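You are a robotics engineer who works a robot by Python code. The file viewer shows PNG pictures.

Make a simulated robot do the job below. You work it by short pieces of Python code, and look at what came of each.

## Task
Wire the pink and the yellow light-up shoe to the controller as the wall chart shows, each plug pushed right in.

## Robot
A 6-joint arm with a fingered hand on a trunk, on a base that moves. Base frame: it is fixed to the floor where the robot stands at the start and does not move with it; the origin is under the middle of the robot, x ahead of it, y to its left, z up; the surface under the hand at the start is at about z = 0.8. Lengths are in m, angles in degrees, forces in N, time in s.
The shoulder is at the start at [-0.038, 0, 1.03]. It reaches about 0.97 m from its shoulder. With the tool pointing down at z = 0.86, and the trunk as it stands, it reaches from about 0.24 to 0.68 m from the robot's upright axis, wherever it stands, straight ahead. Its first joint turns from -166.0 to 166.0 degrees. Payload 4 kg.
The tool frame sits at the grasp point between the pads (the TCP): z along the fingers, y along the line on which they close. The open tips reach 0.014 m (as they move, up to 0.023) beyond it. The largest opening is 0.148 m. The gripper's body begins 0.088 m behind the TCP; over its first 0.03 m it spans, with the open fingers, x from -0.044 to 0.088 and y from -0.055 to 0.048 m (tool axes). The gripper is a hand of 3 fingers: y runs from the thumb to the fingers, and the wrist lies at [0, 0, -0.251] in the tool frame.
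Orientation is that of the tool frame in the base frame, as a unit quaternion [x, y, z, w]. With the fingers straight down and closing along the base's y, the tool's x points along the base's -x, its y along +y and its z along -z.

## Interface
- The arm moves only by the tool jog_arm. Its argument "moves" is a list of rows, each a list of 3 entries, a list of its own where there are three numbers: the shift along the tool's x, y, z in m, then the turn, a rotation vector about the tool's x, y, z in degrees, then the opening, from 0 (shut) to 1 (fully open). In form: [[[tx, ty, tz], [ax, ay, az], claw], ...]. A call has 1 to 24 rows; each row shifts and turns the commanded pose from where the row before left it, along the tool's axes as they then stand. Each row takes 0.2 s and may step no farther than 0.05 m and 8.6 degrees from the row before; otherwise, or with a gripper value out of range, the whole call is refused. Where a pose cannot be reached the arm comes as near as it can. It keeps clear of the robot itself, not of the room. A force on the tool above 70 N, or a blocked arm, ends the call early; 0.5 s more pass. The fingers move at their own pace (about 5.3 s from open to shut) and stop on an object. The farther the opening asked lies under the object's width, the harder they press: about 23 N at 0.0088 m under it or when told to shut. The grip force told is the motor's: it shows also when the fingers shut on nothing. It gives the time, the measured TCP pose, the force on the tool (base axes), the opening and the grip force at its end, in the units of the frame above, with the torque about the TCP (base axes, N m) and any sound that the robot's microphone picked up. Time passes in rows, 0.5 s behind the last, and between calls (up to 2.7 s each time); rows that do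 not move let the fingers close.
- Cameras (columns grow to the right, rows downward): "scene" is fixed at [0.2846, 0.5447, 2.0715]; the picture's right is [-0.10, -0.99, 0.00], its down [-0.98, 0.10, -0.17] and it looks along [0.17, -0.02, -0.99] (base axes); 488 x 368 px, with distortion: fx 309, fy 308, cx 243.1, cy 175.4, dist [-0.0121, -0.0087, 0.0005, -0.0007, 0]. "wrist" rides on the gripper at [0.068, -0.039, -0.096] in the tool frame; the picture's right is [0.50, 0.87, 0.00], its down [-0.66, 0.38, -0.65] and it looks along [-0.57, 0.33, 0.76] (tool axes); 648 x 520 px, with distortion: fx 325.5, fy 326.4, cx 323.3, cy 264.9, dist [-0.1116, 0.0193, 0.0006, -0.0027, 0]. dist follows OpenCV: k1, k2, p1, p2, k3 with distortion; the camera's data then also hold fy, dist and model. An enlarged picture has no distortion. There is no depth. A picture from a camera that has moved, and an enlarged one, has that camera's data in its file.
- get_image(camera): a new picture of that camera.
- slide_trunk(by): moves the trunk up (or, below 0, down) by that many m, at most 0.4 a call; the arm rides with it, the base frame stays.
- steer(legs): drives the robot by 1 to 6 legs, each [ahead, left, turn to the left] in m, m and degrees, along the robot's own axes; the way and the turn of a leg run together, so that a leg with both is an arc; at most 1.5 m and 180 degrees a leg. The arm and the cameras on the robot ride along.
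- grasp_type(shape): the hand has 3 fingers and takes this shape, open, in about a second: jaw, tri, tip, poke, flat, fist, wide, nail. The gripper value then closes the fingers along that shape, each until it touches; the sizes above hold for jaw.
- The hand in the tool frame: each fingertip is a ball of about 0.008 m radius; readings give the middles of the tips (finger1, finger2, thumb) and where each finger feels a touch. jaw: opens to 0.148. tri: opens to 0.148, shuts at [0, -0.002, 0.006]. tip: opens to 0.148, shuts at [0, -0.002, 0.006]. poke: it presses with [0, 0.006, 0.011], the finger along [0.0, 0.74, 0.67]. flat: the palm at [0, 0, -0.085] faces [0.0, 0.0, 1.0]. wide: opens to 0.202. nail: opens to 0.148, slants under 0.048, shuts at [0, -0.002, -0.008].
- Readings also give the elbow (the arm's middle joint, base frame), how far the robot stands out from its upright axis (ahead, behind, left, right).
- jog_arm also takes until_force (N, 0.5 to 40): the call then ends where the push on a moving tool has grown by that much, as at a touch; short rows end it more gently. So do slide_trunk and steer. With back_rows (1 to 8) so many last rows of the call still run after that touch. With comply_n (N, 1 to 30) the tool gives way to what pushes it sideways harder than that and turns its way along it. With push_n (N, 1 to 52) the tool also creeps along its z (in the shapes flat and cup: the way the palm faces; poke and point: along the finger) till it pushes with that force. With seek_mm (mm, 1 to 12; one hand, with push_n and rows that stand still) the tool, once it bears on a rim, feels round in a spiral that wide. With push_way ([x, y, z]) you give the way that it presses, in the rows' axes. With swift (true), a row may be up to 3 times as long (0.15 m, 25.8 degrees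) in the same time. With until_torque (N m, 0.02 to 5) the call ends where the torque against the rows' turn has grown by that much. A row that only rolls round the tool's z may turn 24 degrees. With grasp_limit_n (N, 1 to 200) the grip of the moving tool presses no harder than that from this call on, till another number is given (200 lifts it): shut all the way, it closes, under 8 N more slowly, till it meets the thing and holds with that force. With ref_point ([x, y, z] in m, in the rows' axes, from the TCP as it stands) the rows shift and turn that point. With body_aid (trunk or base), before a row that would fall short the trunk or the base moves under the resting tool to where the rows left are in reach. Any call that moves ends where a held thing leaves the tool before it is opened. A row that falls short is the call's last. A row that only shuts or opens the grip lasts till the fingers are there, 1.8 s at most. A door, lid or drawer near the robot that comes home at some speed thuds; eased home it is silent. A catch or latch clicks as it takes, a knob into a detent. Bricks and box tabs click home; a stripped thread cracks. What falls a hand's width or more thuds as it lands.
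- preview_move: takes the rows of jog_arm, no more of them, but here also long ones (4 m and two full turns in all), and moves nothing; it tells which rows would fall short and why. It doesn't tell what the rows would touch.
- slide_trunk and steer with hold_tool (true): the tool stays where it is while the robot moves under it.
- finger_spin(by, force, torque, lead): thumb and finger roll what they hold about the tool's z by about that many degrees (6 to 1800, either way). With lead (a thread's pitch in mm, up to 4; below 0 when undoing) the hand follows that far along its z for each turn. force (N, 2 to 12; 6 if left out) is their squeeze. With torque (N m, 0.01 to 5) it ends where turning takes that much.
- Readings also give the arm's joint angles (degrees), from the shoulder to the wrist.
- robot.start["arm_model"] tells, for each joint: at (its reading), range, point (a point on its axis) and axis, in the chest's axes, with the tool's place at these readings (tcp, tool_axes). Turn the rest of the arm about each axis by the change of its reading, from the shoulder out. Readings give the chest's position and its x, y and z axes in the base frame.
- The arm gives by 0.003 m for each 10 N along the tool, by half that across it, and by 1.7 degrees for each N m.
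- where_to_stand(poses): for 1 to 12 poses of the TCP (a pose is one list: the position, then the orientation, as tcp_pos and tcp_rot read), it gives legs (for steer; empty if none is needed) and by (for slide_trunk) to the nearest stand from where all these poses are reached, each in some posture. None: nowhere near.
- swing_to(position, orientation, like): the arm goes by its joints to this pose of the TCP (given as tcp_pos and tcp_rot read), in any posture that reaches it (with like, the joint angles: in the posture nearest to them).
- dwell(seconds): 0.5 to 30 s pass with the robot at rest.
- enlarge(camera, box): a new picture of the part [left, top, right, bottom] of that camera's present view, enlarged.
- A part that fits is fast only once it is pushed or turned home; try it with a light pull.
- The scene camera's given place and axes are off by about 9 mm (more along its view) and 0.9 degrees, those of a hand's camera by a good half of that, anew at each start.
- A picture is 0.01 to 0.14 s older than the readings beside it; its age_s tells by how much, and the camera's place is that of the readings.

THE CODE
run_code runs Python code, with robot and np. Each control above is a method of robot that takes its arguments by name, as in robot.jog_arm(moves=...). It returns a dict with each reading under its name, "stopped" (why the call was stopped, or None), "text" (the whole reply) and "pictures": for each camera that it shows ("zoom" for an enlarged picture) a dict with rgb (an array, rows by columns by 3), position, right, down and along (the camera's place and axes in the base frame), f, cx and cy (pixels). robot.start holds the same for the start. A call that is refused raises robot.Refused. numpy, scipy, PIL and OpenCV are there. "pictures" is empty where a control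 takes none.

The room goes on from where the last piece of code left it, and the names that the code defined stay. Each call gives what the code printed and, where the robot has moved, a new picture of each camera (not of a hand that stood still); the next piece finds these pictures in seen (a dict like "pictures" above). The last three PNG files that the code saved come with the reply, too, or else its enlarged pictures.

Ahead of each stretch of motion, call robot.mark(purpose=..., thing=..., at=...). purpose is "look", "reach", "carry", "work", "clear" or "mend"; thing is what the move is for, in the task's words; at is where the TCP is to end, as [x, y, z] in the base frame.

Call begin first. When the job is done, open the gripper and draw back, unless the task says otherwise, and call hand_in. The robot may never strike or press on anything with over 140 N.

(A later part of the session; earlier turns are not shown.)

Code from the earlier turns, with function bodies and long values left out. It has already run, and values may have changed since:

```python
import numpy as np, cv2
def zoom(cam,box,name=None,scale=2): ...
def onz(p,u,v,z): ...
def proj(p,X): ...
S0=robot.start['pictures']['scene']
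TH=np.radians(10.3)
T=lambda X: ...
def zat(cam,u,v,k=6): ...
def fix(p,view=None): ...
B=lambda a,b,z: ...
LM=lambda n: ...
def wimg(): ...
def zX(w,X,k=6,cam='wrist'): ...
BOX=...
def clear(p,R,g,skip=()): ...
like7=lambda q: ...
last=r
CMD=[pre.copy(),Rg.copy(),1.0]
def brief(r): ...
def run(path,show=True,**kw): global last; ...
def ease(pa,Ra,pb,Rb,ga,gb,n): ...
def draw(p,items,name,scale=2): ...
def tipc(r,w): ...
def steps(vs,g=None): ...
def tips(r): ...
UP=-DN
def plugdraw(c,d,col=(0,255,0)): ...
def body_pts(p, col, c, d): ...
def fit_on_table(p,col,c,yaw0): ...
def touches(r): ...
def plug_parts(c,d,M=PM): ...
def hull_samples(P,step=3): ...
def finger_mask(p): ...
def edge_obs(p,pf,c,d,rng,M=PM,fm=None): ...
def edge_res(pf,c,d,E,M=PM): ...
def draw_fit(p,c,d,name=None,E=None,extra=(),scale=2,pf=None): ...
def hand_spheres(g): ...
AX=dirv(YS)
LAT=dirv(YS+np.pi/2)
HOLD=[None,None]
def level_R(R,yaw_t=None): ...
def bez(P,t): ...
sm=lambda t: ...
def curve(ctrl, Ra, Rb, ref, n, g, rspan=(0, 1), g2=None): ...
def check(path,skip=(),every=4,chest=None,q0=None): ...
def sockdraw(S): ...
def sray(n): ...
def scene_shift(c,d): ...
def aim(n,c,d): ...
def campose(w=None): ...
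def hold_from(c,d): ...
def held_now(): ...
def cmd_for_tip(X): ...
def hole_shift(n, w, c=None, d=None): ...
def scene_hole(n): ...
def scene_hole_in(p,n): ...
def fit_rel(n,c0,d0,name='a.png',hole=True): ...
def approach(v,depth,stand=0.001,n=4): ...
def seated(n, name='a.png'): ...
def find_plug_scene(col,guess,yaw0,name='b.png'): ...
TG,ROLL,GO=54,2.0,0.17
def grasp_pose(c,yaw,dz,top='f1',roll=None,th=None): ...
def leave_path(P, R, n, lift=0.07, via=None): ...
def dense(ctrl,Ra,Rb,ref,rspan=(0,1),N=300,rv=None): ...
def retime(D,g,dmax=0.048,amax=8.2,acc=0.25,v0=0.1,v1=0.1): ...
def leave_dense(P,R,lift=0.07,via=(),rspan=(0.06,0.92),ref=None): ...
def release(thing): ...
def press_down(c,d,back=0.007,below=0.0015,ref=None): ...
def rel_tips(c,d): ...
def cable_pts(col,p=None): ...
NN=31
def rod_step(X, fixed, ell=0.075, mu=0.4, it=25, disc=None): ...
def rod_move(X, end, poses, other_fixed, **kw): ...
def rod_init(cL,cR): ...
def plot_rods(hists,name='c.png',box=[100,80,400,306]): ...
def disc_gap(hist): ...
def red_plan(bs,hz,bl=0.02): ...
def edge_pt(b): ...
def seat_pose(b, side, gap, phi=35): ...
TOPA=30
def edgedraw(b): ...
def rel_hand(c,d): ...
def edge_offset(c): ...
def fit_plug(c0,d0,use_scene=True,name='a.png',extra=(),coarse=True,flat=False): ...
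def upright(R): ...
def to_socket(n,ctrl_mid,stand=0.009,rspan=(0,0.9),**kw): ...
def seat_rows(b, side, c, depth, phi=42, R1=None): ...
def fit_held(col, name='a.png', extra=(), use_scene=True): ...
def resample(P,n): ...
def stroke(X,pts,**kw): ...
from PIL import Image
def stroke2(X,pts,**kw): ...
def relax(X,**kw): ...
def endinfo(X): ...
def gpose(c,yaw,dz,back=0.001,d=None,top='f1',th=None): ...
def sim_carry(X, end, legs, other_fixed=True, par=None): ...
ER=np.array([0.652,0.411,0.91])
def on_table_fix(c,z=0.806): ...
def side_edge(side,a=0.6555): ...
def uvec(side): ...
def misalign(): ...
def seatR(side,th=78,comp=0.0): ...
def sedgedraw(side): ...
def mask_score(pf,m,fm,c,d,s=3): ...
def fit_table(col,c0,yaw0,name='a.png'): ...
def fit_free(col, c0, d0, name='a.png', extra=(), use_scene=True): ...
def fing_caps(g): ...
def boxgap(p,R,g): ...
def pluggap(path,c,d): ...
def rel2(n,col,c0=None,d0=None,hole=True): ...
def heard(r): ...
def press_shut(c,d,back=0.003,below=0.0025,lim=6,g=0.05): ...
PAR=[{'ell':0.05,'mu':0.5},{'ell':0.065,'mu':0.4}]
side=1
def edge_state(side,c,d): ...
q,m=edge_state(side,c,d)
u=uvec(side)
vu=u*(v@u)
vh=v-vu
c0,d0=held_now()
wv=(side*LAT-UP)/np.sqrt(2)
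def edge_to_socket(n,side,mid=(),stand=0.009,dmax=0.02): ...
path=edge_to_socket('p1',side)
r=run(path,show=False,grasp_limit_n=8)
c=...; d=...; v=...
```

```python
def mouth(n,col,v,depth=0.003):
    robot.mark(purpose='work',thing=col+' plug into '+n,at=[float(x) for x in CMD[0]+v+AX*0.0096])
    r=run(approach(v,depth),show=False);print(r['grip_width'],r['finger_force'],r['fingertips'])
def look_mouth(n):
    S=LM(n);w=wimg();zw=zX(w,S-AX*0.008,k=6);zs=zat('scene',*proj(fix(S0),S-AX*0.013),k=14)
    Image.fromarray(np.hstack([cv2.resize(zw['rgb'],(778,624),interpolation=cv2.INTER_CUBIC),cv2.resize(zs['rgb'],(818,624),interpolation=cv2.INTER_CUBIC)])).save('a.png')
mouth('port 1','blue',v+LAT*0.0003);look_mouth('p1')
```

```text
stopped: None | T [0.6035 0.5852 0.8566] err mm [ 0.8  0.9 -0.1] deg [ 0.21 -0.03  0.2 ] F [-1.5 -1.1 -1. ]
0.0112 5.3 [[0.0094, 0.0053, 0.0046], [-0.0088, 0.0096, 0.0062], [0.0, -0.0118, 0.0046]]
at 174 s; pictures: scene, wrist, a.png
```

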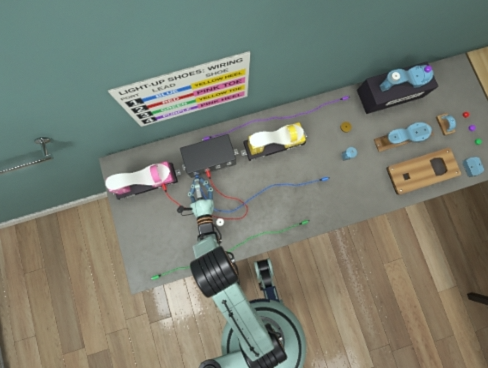

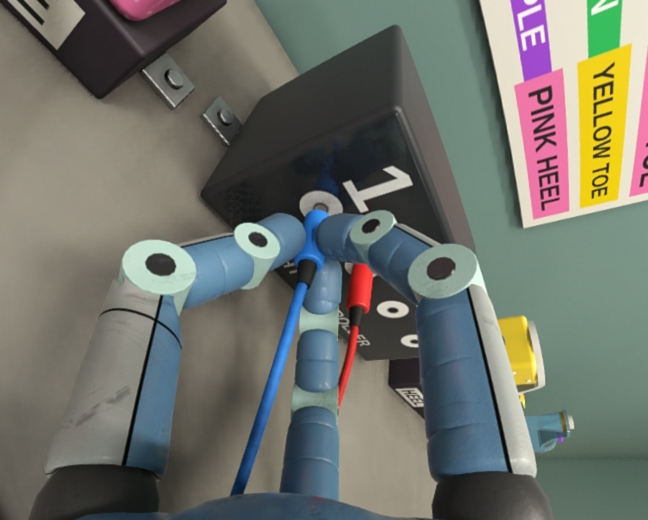

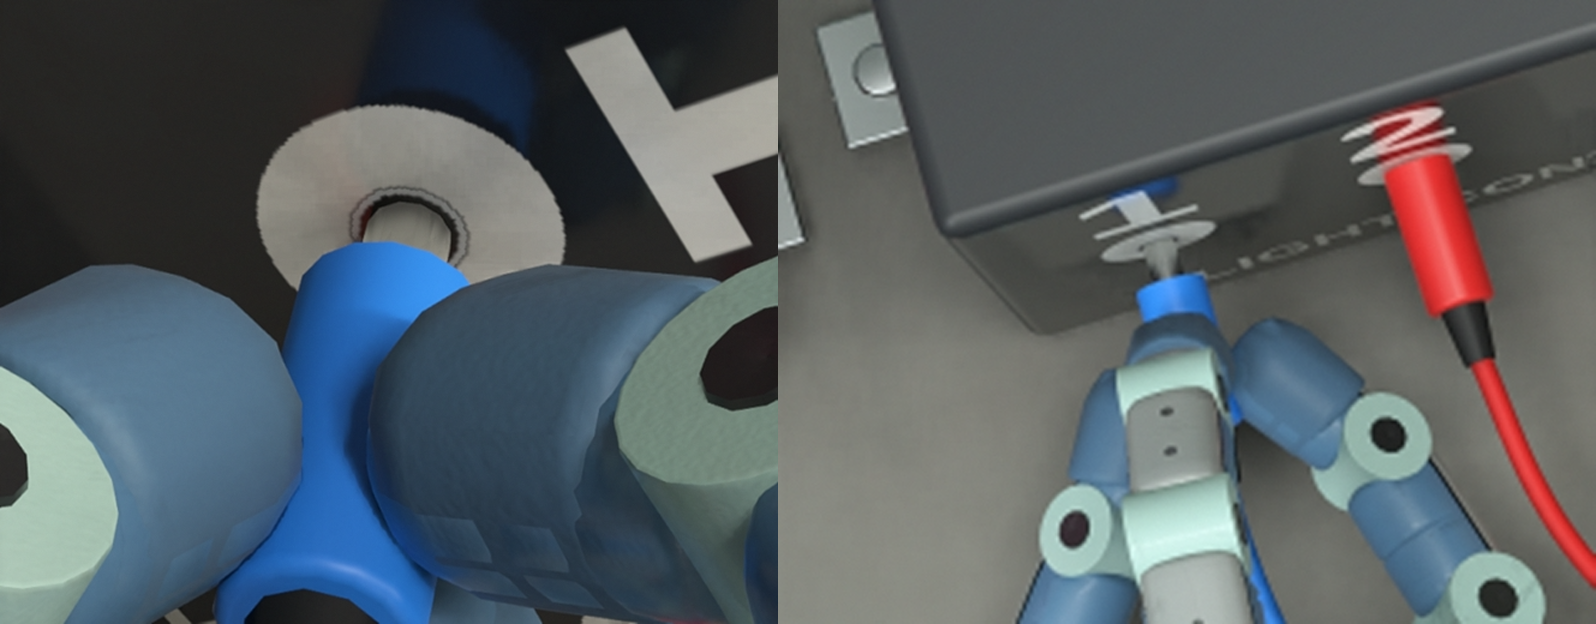

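```python
def push(n,extra=np.zeros(3),lim=14,total=0.0132):
    w_=np.array([.6,.9,1.2]+[1.5]*6+[1,.5]);w_=w_/w_.sum()*total
    r=run(steps([AX*x+extra*(0.25 if i<4 else 0) for i,x in enumerate(w_)]),show=False,grasp_limit_n=lim);print(r['grip_width'],r['finger_force'],r['fingertips'],heard(r),touches(r));look_mouth(n)
push('p1',-LAT*0.0006)
```

```text
stopped: None | T [0.6119 0.5846 0.8573] err mm [-3.9  0.8  0.6] deg [0.13 0.14 0.25] F [-11.9   2.5   0.5]
0.0109 13.8 [[0.0092, 0.0049, 0.0031], [-0.0078, 0.0091, 0.0057], [0.0002, -0.0109, 0.0038]] ['heard: snap'] [array([0.6179, 0.5844, 0.8602]), array([0.6159, 0.5776, 0.8545]), array([0.6162, 0.5883, 0.8528])]
at 177 s; pictures: scene, wrist, a.png
```

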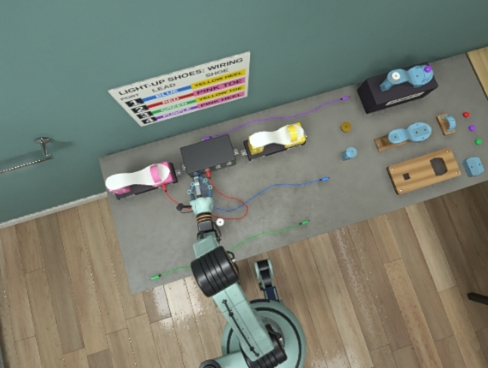

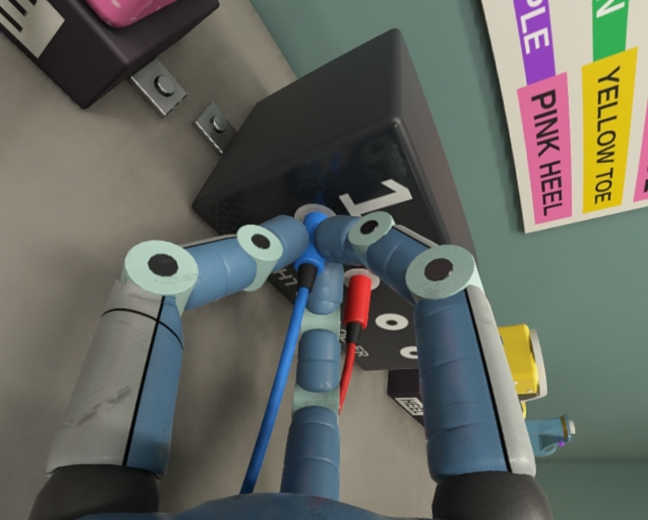

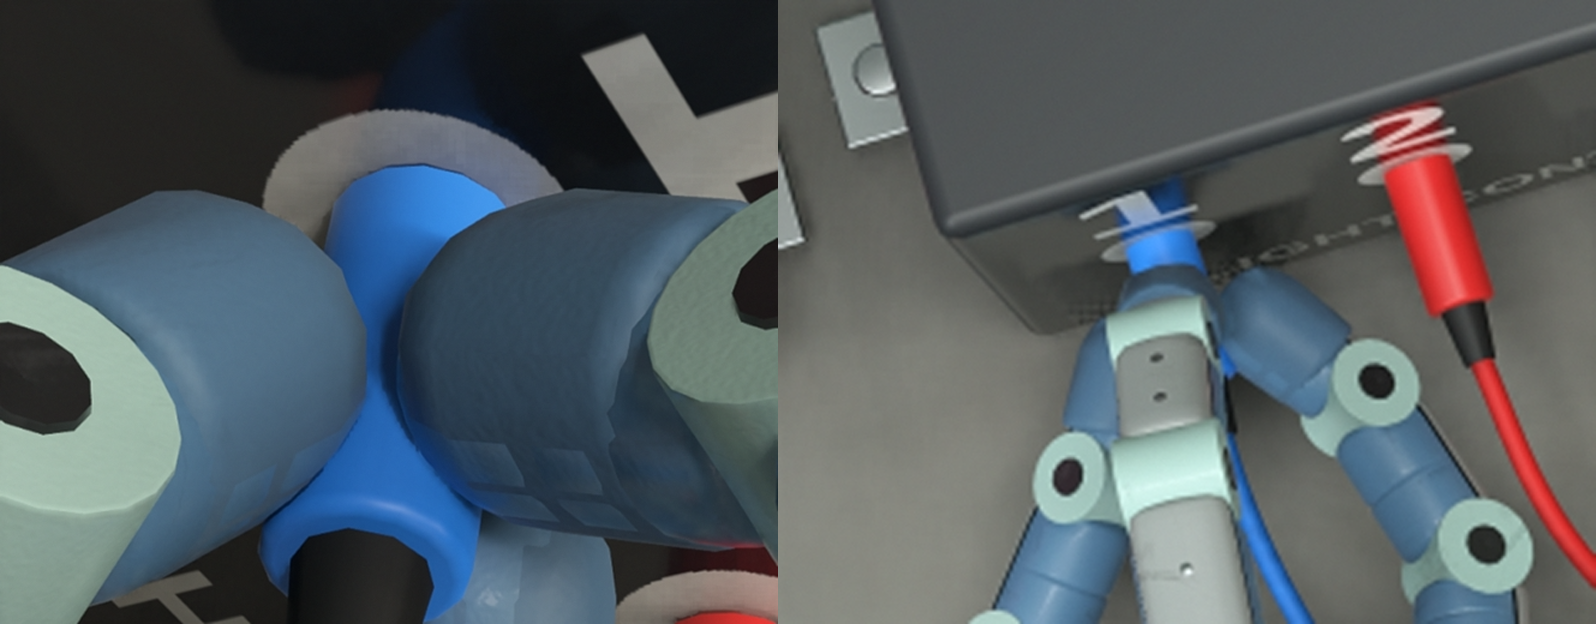

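```python
def pull_release(thing,back=0.004):
    f=-np.array(last['force'])@AX;x=0.00052*(f+2.3)
    r=run(steps([-AX*x*w for w in (.3,.38,.24,.08)]+[AX*0]*2),show=False);F=np.array(r['mean force'])@AX;print('pull',round(F,1),heard(r))
    if F<0.8 or heard(r): print('NOT released');return False
    robot.mark(purpose='clear',thing=thing,at=[float(x) for x in CMD[0]-AX*0.02+UP*0.022])
    r=run(steps([AX*0.0005,-AX*back*0.35,-AX*back*0.65],g=GO),show=False);print(r['grip_width'],r['finger_force'],touches(r),heard(r));return True
pull_release('blue plug in port 1',0.003)
_=zoom('scene',[150,120,370,285],'a.png')
cb,yb=find_plug_scene('blue',onz(fix(S0),324,179,0.806),TH-np.radians(90),None)
```

```text
stopped: None | T [0.6113 0.5852 0.8569] err mm [2.9 1.5 0.2] deg [-0.03 -0.07  0.15] F [3.7 0.6 0.1]
pull 3.5 []
stopped: None | T [0.6079 0.5837 0.8582] err mm [ 2.  -0.   1.5] deg [ 0.06 -0.04  0.22] F [0.  0.  0.6]
0.0251 0.1 [] []
blue [0.4709 0.0783 0.8063] -93.8 0.0255 0.006 0.33
at 180 s; pictures: scene, wrist, a.png
```

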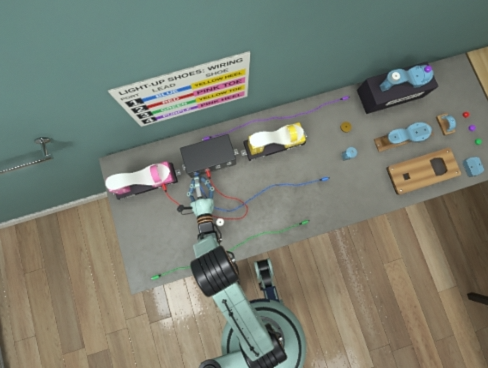

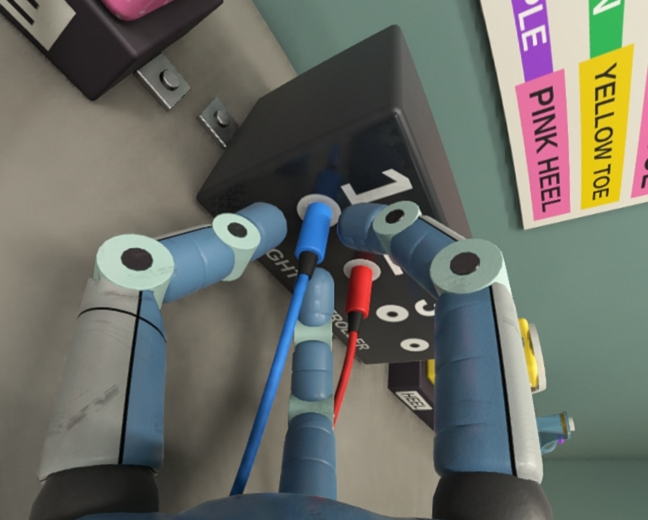

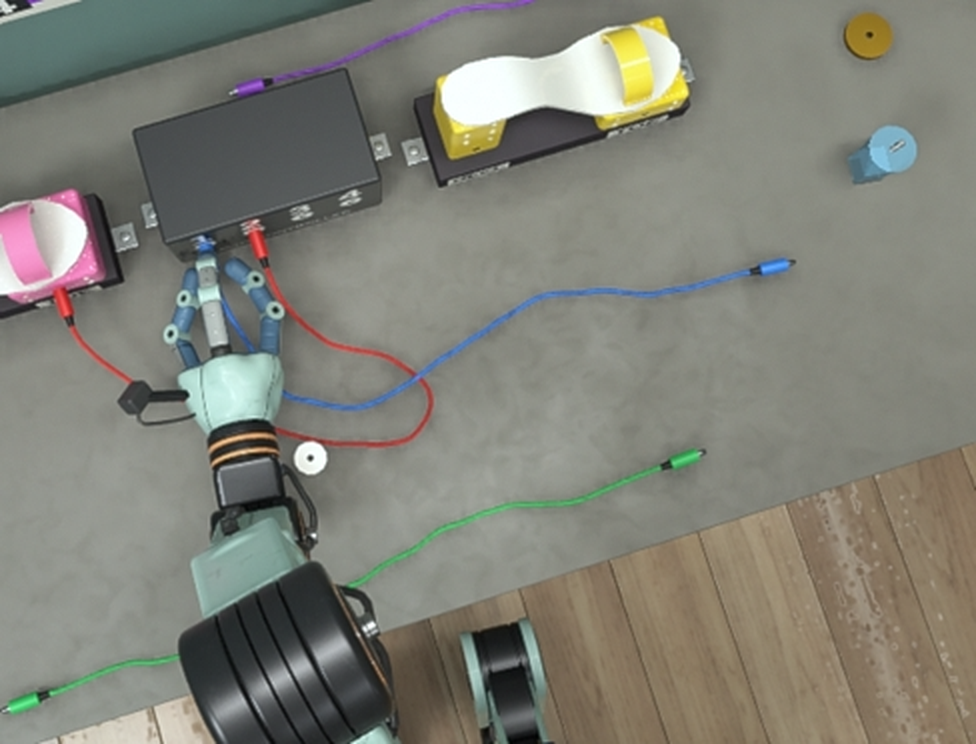

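```python
P,R=gpose(cb,yb,0.013,back=0.002)
for rs in ((0.04,0.92),(0.15,0.95),(0.03,0.6)):
    D=leave_dense(P,R,lift=0.05,rspan=rs)
    path=retime(D,GO,dmax=0.045);Q=check(path)
print(Q[::3].round(0))
```

```text
rows 19 step 0.043 7.8 ikerr 0.0 margin [140.  76.  10.  66.  43. 114.] min|J5| 48 max dq 8 end [ 24.  42.  96.  94. -48.  22.] clear (0.0112, 'tip1', 'table') at row 18
rows 19 step 0.044 8.1 ikerr 0.0 margin [140.  76.   8.  68.  42. 111.] min|J5| 48 max dq 10 end [ 24.  42.  96.  94. -48.  22.] clear (0.0112, 'tip1', 'table') at row 18
rows 22 step 0.043 7.8 ikerr 0.0 margin [140.  76.  13.  54.  43. 117.] min|J5| 48 max dq 9 end [ 24.  42.  96.  94. -48.  22.] clear (0.0112, 'tip1', 'table') at row 21
[[-13.  38. 126.  18. -72.  55.]
 [-13.  31. 132.  18. -72.  55.]
 [-13.  26. 133.  40. -67.  54.]
 [-13.  26. 125.  67. -62.  45.]
 [ -8.  28. 113.  92. -61.  32.]
 [  3.  33.  99. 110. -64.  20.]
 [ 17.  36.  99. 101. -53.  20.]
 [ 24.  41.  96.  95. -48.  22.]]
at 180 s; pictures: none, as the robot has not moved
```

```python
def add_plug(n):
    a,b,z=T(LM(n));BOX['in_'+n]=([a-0.045,b-0.007,0.845],[a,b+0.007,0.861])
for n in ('Ptoe','p2'): add_plug(n)
D=leave_dense(P,R,lift=0.055,rspan=(0.04,0.92));path=retime(D,GO,dmax=0.045);Q=check(path);add_plug('p1');print([clear(*x)[0] for x in path[:8]])
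robot.mark(purpose='reach',thing='blue lead, right plug',at=[float(x) for x in path[-1][0]-UP*0.013])
r=run(path,show=False)
c,d=fit_table('blue',cb,yb)
seated('p1',None);seated('p2',None)
```

```text
rows 19 step 0.043 7.8 ikerr 0.0 margin [140.  76.  10.  66.  43. 114.] min|J5| 48 max dq 8 end [ 24.  42.  96.  94. -48.  22.] clear (0.0013, 'dip1', 'in_p2') at row 0
[0.0013, 0.0016, 0.0098, 0.0267, 0.0353, 0.057, 0.0774, 0.0821]
stopped: None | T [0.4725 0.0826 0.8302] err mm [ 1.7  0.8 -0.6] deg [ 0.14 -0.04 -0.07] F [0.1 0.7 0.5]
wrist: c [0.4721 0.0779 0.8066] yaw -94.3 pitch -0.9 tip [0.4704 0.055  0.8062] inl 224
both : c [0.4721 0.078  0.8066] yaw -94.3 pitch -0.8 tip [0.4704 0.055  0.8063] inl 227 scene shift [-0.0009  0.0004]
tips rel plug mm (fwd,left,up) [array([12.5,  0.3, 38. ]), array([ -3.4, -16.9,  11.8]), array([-4. , 19.2, 11.8])]
touch rel plug []
p1 gap mm -0.2 yaw 1.5 lat -0.1 inl 97
p2 gap mm -0.0 yaw 1.7 lat -0.2 inl 96
at 185 s; pictures: scene, wrist, a.png
```

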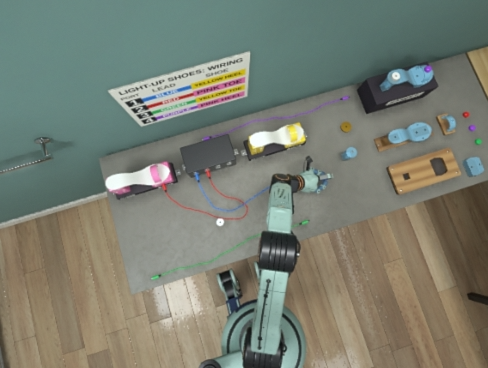

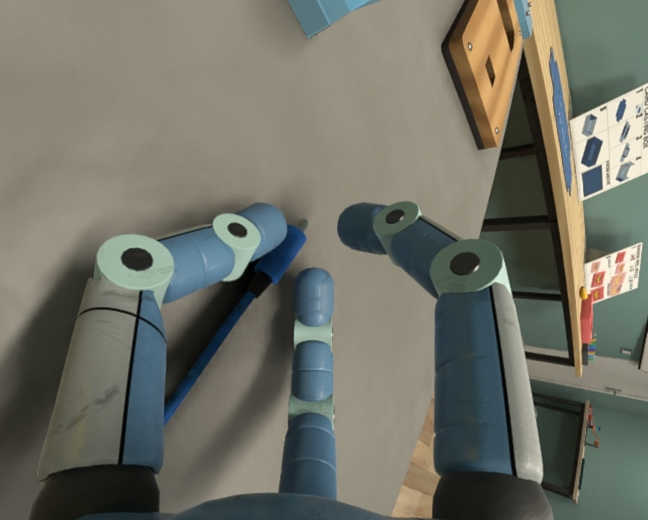

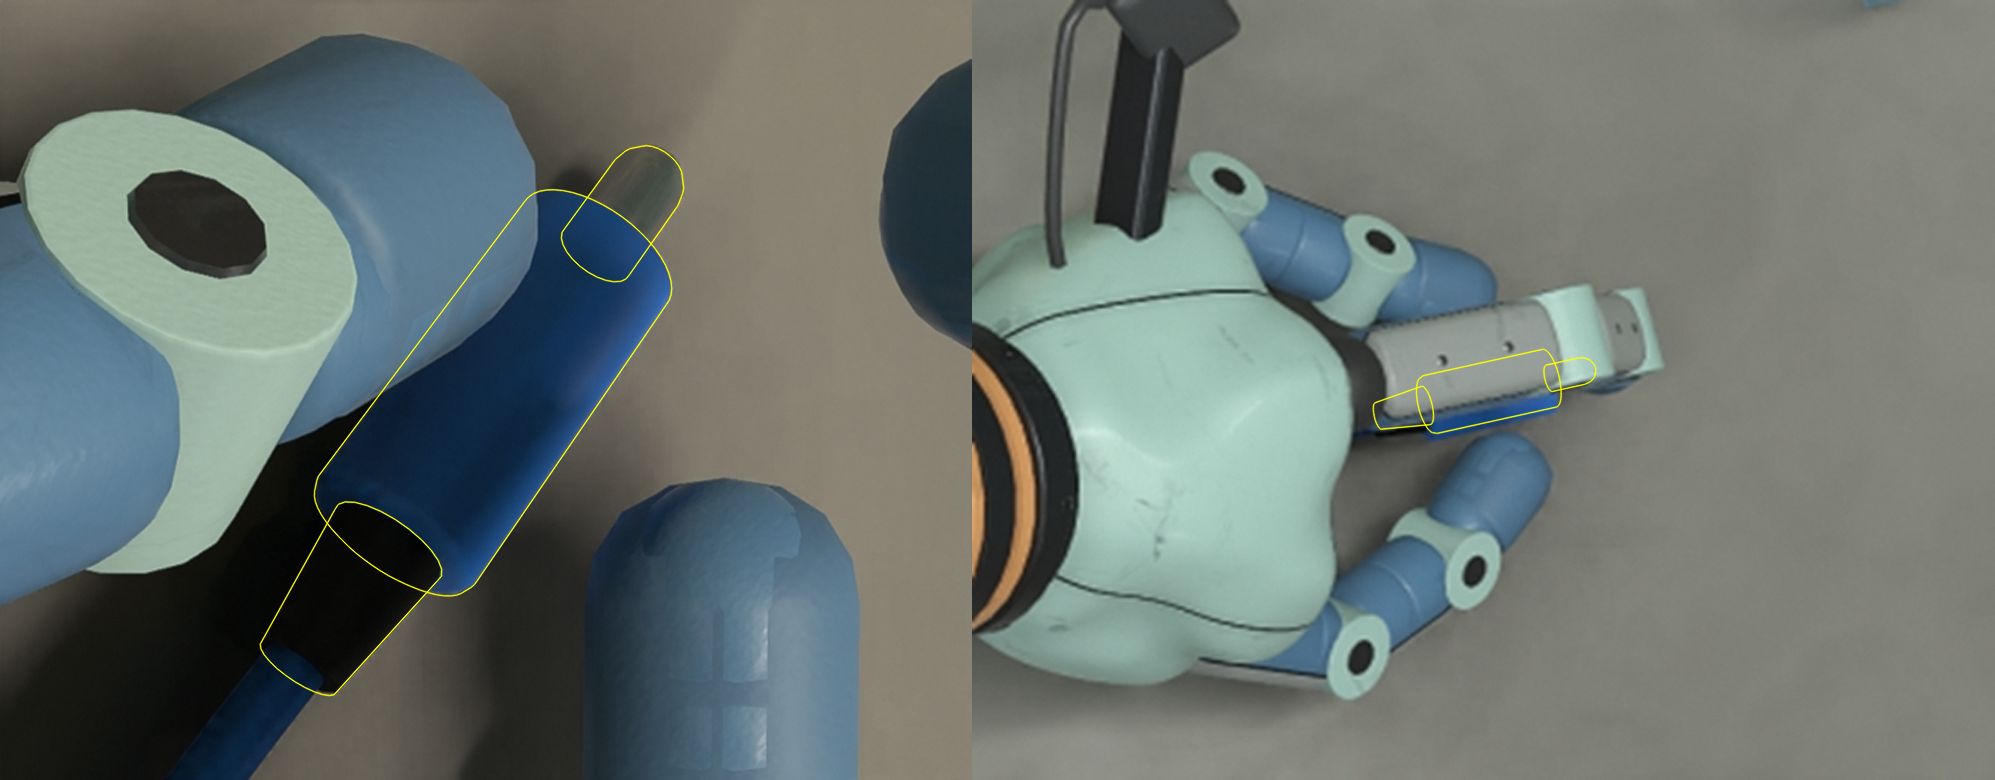

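```python
press_shut(c,d,back=0.001,below=0.002)
c,d=fit_table('blue',c,np.arctan2(d[1],d[0]));rel_hand(c,d);hold_from(c,d)
pz=fix(zoom('scene',[150,120,370,285]));S=T(LM('p1'));ct=T(c);d_=T(d)
pts=[S+[0.0097,0,0],S-[0.0357,0,0]]+[T(onz(pz,u/2,v/2,z)) for u,v,z in [(226,305,.845),(248,348,.83),(285,396,.812),(350,408,.803),(400,388,.803),(470,341,.802),(540,297,.802),(600,291,.802),(660,294,.802),(720,280,.803)]]+[ct-d_*0.0227,ct+d_*0.0227]
XB=resample(np.array(pts),NN);XB[:3]=[S+[0.0097,0,0],S-[0.013,0,0],S-[0.0357,0,0]]
BOXP={k:BOX.pop(k) for k in list(BOX) if k.startswith('in_')}
sY=T(LM('Yheel'))-[0.013,0,0];HS={}
for nm,legs in {
 'A':[([(0.48,0.09,0.88),(0.57,0.2,0.93),(0.57,0.39,0.94),ER],0,(0.05,0.7)),([(0.58,0.40,0.93),(0.57,0.32,0.86),sY],0,(0,1))],
 'B':[([(0.48,0.09,0.92),(0.58,0.2,1.05),(0.60,0.39,1.02),ER],0,(0.05,0.7)),([(0.58,0.40,0.93),(0.57,0.32,0.86),sY],0,(0,1))]}.items():
    for k,par in enumerate(PAR):
        H_=sim_carry(relax(XB,**par),1,legs,par=par);HS[nm,k]=H_;print(nm,k,np.minimum(disc_gap(H_),99))
BOX.update(BOXP)
plot_rods([(HS['A',0][::3],(255,255,0)),(HS['B',0][::3],(0,255,255))],box=[160,120,360,270])
```

```text
move [-0.0014 -0.0005 -0.016 ] turn -0.7
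stopped: None | T [0.4729 0.0824 0.8161] err mm [3.6 1.  1.3] deg [ 0.07 -0.12  0.38] F [2.1 0.5 4.7]
0.0121 5.6 [1.6242 0.5484 5.78  ] [[0.0041, 0.0014, 0.002], [-0.0091, 0.0079, 0.0047], [-0.0002, -0.0122, 0.0052]] [[0.4734 0.0784 0.8187]
 [0.4617 0.0813 0.8099]
 [0.4836 0.0805 0.8084]]
wrist: c [0.4723 0.0786 0.8057] yaw -91.0 pitch -0.1 tip [0.4719 0.0556 0.8056] inl 146
both : c [0.4723 0.0786 0.8057] yaw -91.2 pitch -0.4 tip [0.4718 0.0556 0.8055] inl 137 scene shift [ 0.0006 -0.0003]
tips rel plug mm (fwd,left,up) [array([ 0.7,  0.5, 11.6]), array([ -1.9, -11.2,   2.8]), array([-1.6, 10.7,  1.4])]
touch rel plug [array([ 0.7, -1.5,  5.7]), array([-1.4, -7.1,  0.3]), array([ 0.2,  7.4, -3.2])]
tips [array([ 0.7,  1.4, 11.6]), array([ -1.9, -11. ,   3.6]), array([-1.6, 10.8,  0.6])] touch [array([ 0.7, -1.1,  5.8]), array([-1.4, -7. ,  0.8]), array([ 0.2,  7.1, -3.7])] tcp [-3.3  0.7  9. ] lean 58.3
length 0.693
A 0 [36 36 35 35 35 35 35 35 35 34 34 34 34 35 35 35 35 35 35 35 35 36 36 36 36]
A 1 [35 32 27 25 25 24 23 23 22 22 21 21 22 22 22 22 22 22 22 22 22 22 22 22 22]
B 0 [36 36 36 36 37 37 37 38 38 38 38 38 38 38 39 39 39 39 39 39 39 39 39 39 40]
B 1 [35 34 34 34 34 34 34 34 34 35 35 35 35 36 36 36 36 37 37 37 37 37 37 37 37]
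at 188 s; pictures: scene, wrist, a.png, c.png
```

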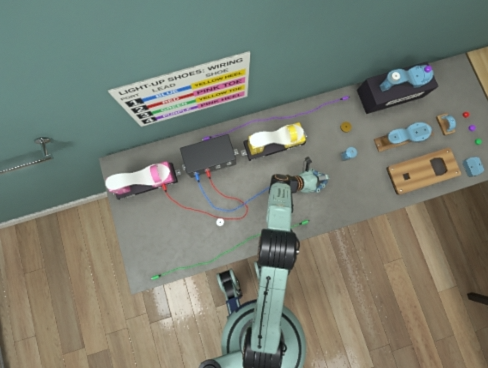

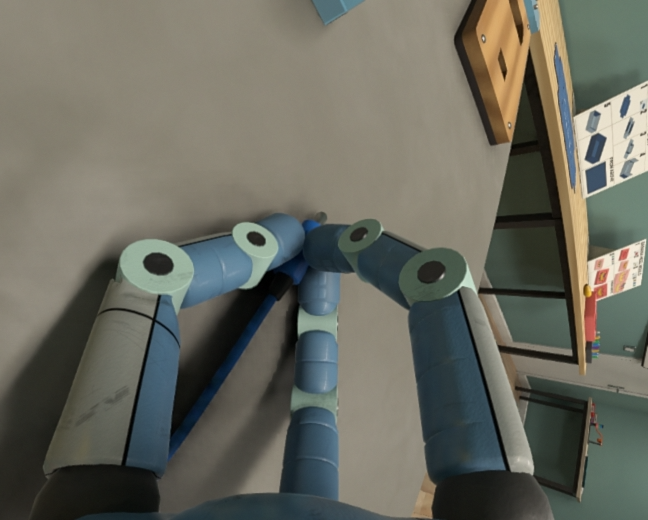

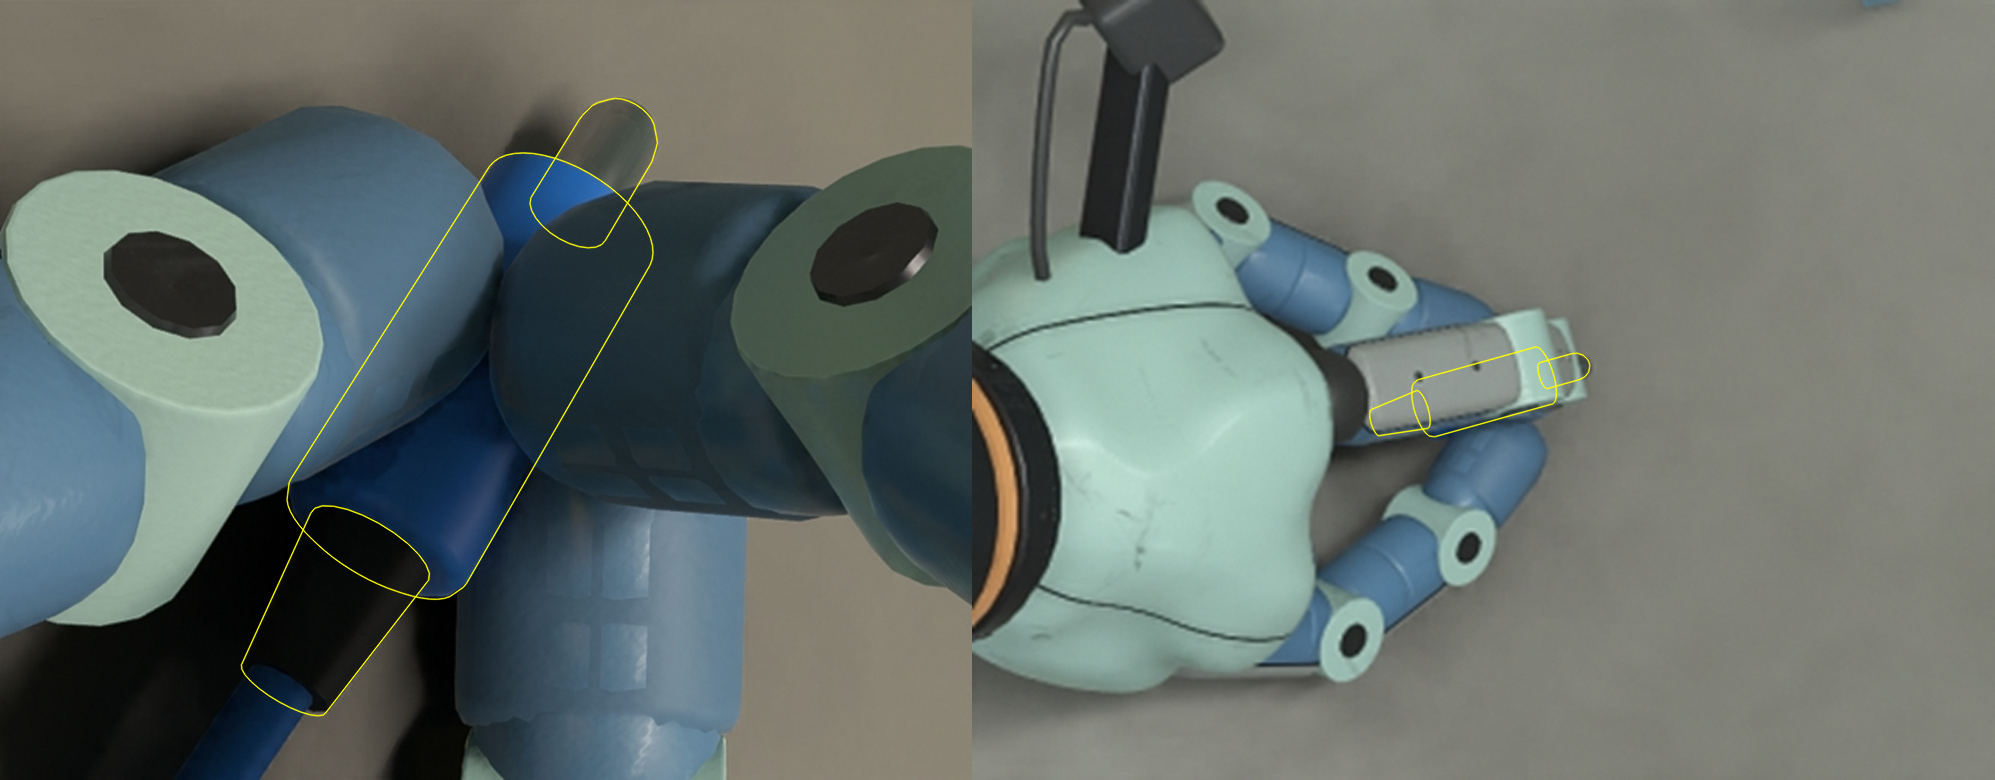

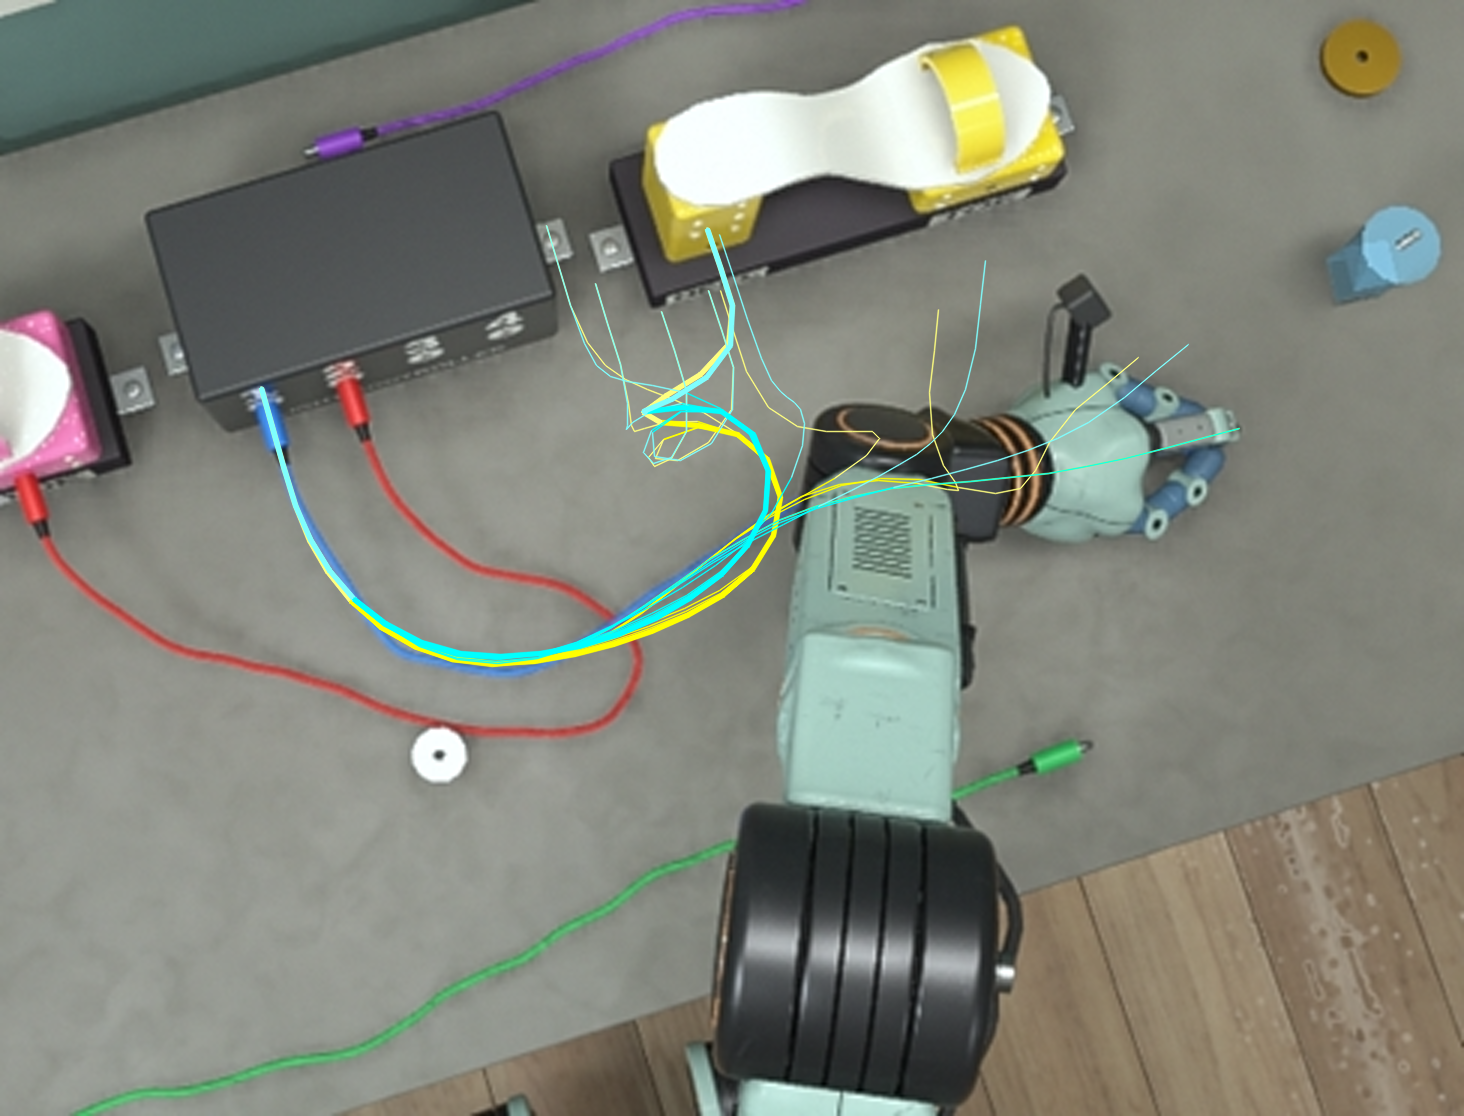

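```python
def endbend(H,end=1):
    o=[]
    for X in H:
        Y=X if end==0 else X[::-1];t=np.diff(Y,axis=0);t/=np.linalg.norm(t,axis=1)[:,None];o.append(int(np.degrees(np.arccos(np.clip(t[1]@t[3],-1,1)))))
    return o
def sims(X,end,cases,fixed=True):
    BOXP={k:BOX.pop(k) for k in list(BOX) if k.startswith('in_')};HS={}
    try:
        for nm,legs in cases.items():
            for k,par in enumerate(PAR):
                H_=sim_carry(X,end,legs,other_fixed=fixed,par=par);HS[nm,k]=H_;print(nm,k,'disc',disc_gap(H_).min(),'bend',endbend(H_,end))
    finally: BOX.update(BOXP)
    return HS
leg2=([(0.58,0.40,0.93),(0.57,0.32,0.86),sY],0,(0,1))
HS=sims(XB,1,{
 'A':[([(0.48,0.09,0.88),(0.57,0.2,0.93),(0.57,0.39,0.94),ER],0,(0.05,0.7)),leg2],
 'C':[([(0.45,0.09,0.87),(0.40,0.25,0.86),(0.52,0.41,0.93),ER],0,(0.05,0.7)),leg2],
 'D':[([(0.48,0.09,0.84),(0.52,0.3,0.82),(0.55,0.41,0.93),ER],0,(0.05,0.6)),leg2],
 'E':[([(0.55,0.10,0.84),(0.60,0.25,0.82),(0.50,0.40,0.88),(0.6,0.40,0.94),ER],0,(0.05,0.6)),leg2]})
plot_rods([(HS['C',0][::6],(255,255,0)),(HS['D',0][::6],(0,255,255)),(HS['E',0][::6],(255,0,255))],box=[160,120,360,270])
```

```text
A 0 disc 27 bend [1, 33, 49, 57, 58, 57, 56, 53, 51, 58, 73, 67, 59, 63, 66, 68, 68, 68, 65, 62, 58, 54, 52, 54, 59]
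A 1 disc 25 bend [1, 25, 34, 41, 44, 46, 45, 44, 42, 41, 46, 56, 47, 52, 54, 53, 52, 50, 48, 46, 43, 39, 33, 28, 26]
C 0 disc 27 bend [1, 31, 48, 67, 78, 79, 73, 62, 51, 44, 41, 71, 61, 65, 68, 70, 70, 70, 67, 64, 59, 54, 50, 51, 55]
C 1 disc 27 bend [1, 25, 36, 49, 61, 67, 62, 53, 43, 36, 34, 46, 49, 54, 55, 54, 53, 51, 49, 46, 43, 40, 34, 29, 26]
D 0 disc 27 bend [1, 26, 28, 29, 33, 44, 50, 50, 47, 44, 44, 73, 64, 68, 70, 72, 73, 72, 70, 67, 62, 56, 51, 50, 53]
D 1 disc 8 bend [1, 18, 31, 41, 49, 59, 63, 60, 53, 46, 43, 46, 54, 52, 50, 47, 44, 42, 39, 36, 35, 33, 35, 40, 45]
E 0 disc 27 bend [1, 29, 42, 50, 50, 40, 25, 20, 28, 35, 44, 69, 60, 64, 67, 69, 70, 69, 67, 64, 59, 55, 52, 53, 58]
E 1 disc -16 bend [1, 14, 18, 25, 30, 32, 33, 36, 40, 45, 48, 45, 37, 43, 45, 45, 44, 42, 40, 38, 35, 30, 26, 25, 24]
at 188 s; pictures: c.png
```

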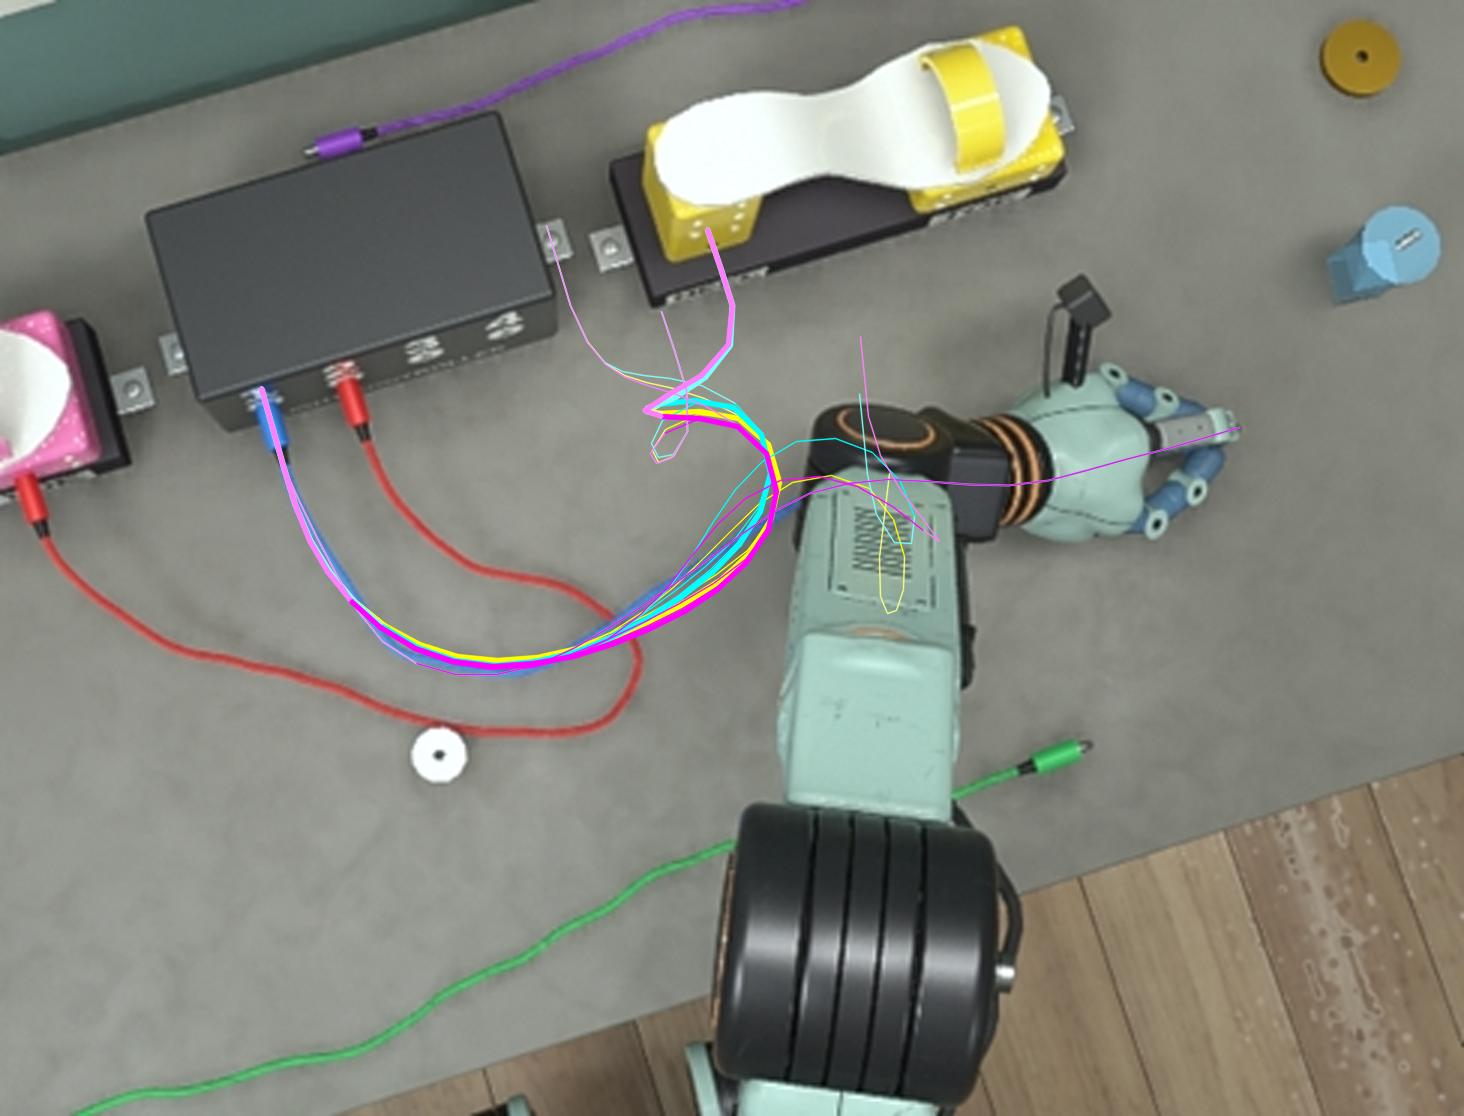

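```python
def lift(hv):
    r=run(steps([UP*0.003,UP*0.006,UP*0.008+hv*0.1,UP*0.008+hv*0.4,UP*0.006+hv*0.5]),show=False);print(r['grip_width'],r['finger_force'],r['fingertips']);return r
robot.mark(purpose='carry',thing='blue lead, right plug, to the yellow heel by way of the controller edge',at=[float(x) for x in LM('Yheel')-AX*0.02])
r=lift(AX*0.008+LAT*0.006)
c,d=fit_free('blue',*held_now())
side=-1;Rb=seatR(side,76,0)
c0=CMD[0]+CMD[1]@HOLD[0];c1=side_edge(side,0.649)+uvec(side)*0.017
D=dense([c0,B(0.53,0.11,0.88),B(0.575,0.21,0.895),B(0.55,0.385,0.925),c1+uvec(side)*0.012+UP*0.004-AX*0.04,c1],CMD[1],Rb,HOLD[0],rspan=(0.0,0.85))
path=retime(D,CMD[2],dmax=0.03,amax=6.5,acc=0.2,v0=0.25)
Q=check(path,skip=('table',))
if not r['stopped'] and r['touch'][0] is None:
    r=run(path,show=False);print(r['grip_width'],r['finger_force'],r['fingertips'])
    if not r['stopped']: c,d=fit_free('blue',*held_now(),extra=sedgedraw(side));edge_state(side,c,d)
```

```text
stopped: None | T [0.4782 0.0896 0.8456] err mm [ 0.9  2.3 -0.2] deg [0.13 0.05 0.47] F [-0.2 -0.5 -0.1]
0.0112 2.7 [[0.0083, 0.004, 0.0039], [-0.0113, 0.0085, 0.0055], [0.0009, -0.0143, 0.0053]]
wrist: c [0.4785 0.0854 0.8344] yaw -95.0 pitch 1.1 tip [0.4765 0.0625 0.8349] inl 145
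both : c [0.4786 0.0854 0.8345] yaw -95.2 pitch 0.7 tip [0.4765 0.0625 0.8348] inl 139 scene shift [0.0001 0.0001]
tips [array([ 4.8,  0.7, 16.8]), array([ -1.6, -12.9,   3.4]), array([-2.7, 12.9,  3.1])] touch [None, array([-1.2, -6.2,  1.7]), array([-3.4,  5.2, -0.1])] tcp [-3.5 -0.  11.2] lean 57.0
rows 22 step 0.028 6.3 ikerr 0.0 margin [134.  78.  20.  67.  45.  49.] min|J5| 30 max dq 16 end [ 22.  33. 116. -36. -66. 123.] clear (0.0138, 'tip1', 'ctrl') at row 21
stopped: None | T [0.6421 0.3961 0.9251] err mm [-0.1 -0.1  1.3] deg [ 0.16 -0.08 -0.01] F [-0.3  0.5  0.1]
0.0089 3.3 [[0.0062, 0.0041, 0.0046], [-0.0096, 0.0082, 0.0063], [-0.0004, -0.0122, 0.0064]]
wrist: c [0.6495 0.4013 0.9185] yaw -15.8 pitch 15.7 tip [0.6708 0.3953 0.9247] inl 129
both : c [0.6495 0.4013 0.9184] yaw -15.8 pitch 15.7 tip [0.6708 0.3953 0.9247] inl 127 scene shift [0.0003 0.0012]
tips [array([ 4.6,  0.5, 14.3]), array([ -1.1, -10.9,   4. ]), array([-2. , 11.3,  1.9])] touch [None, array([-1.9, -6.1,  1.9]), array([-1.5,  5.9, -0.1])] tcp [-3.5  1.1 11. ] lean 53.8
pinch a 0.6481 u 18.5 w 0.3 | tilt u 22.3 w -0.2 | tips (u,w) [(np.float64(34.0), np.float64(0.4)), (np.float64(21.9), np.float64(11.4)), (np.float64(20.5), np.float64(-10.9))]
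at 194 s; pictures: scene, wrist, a.png
```

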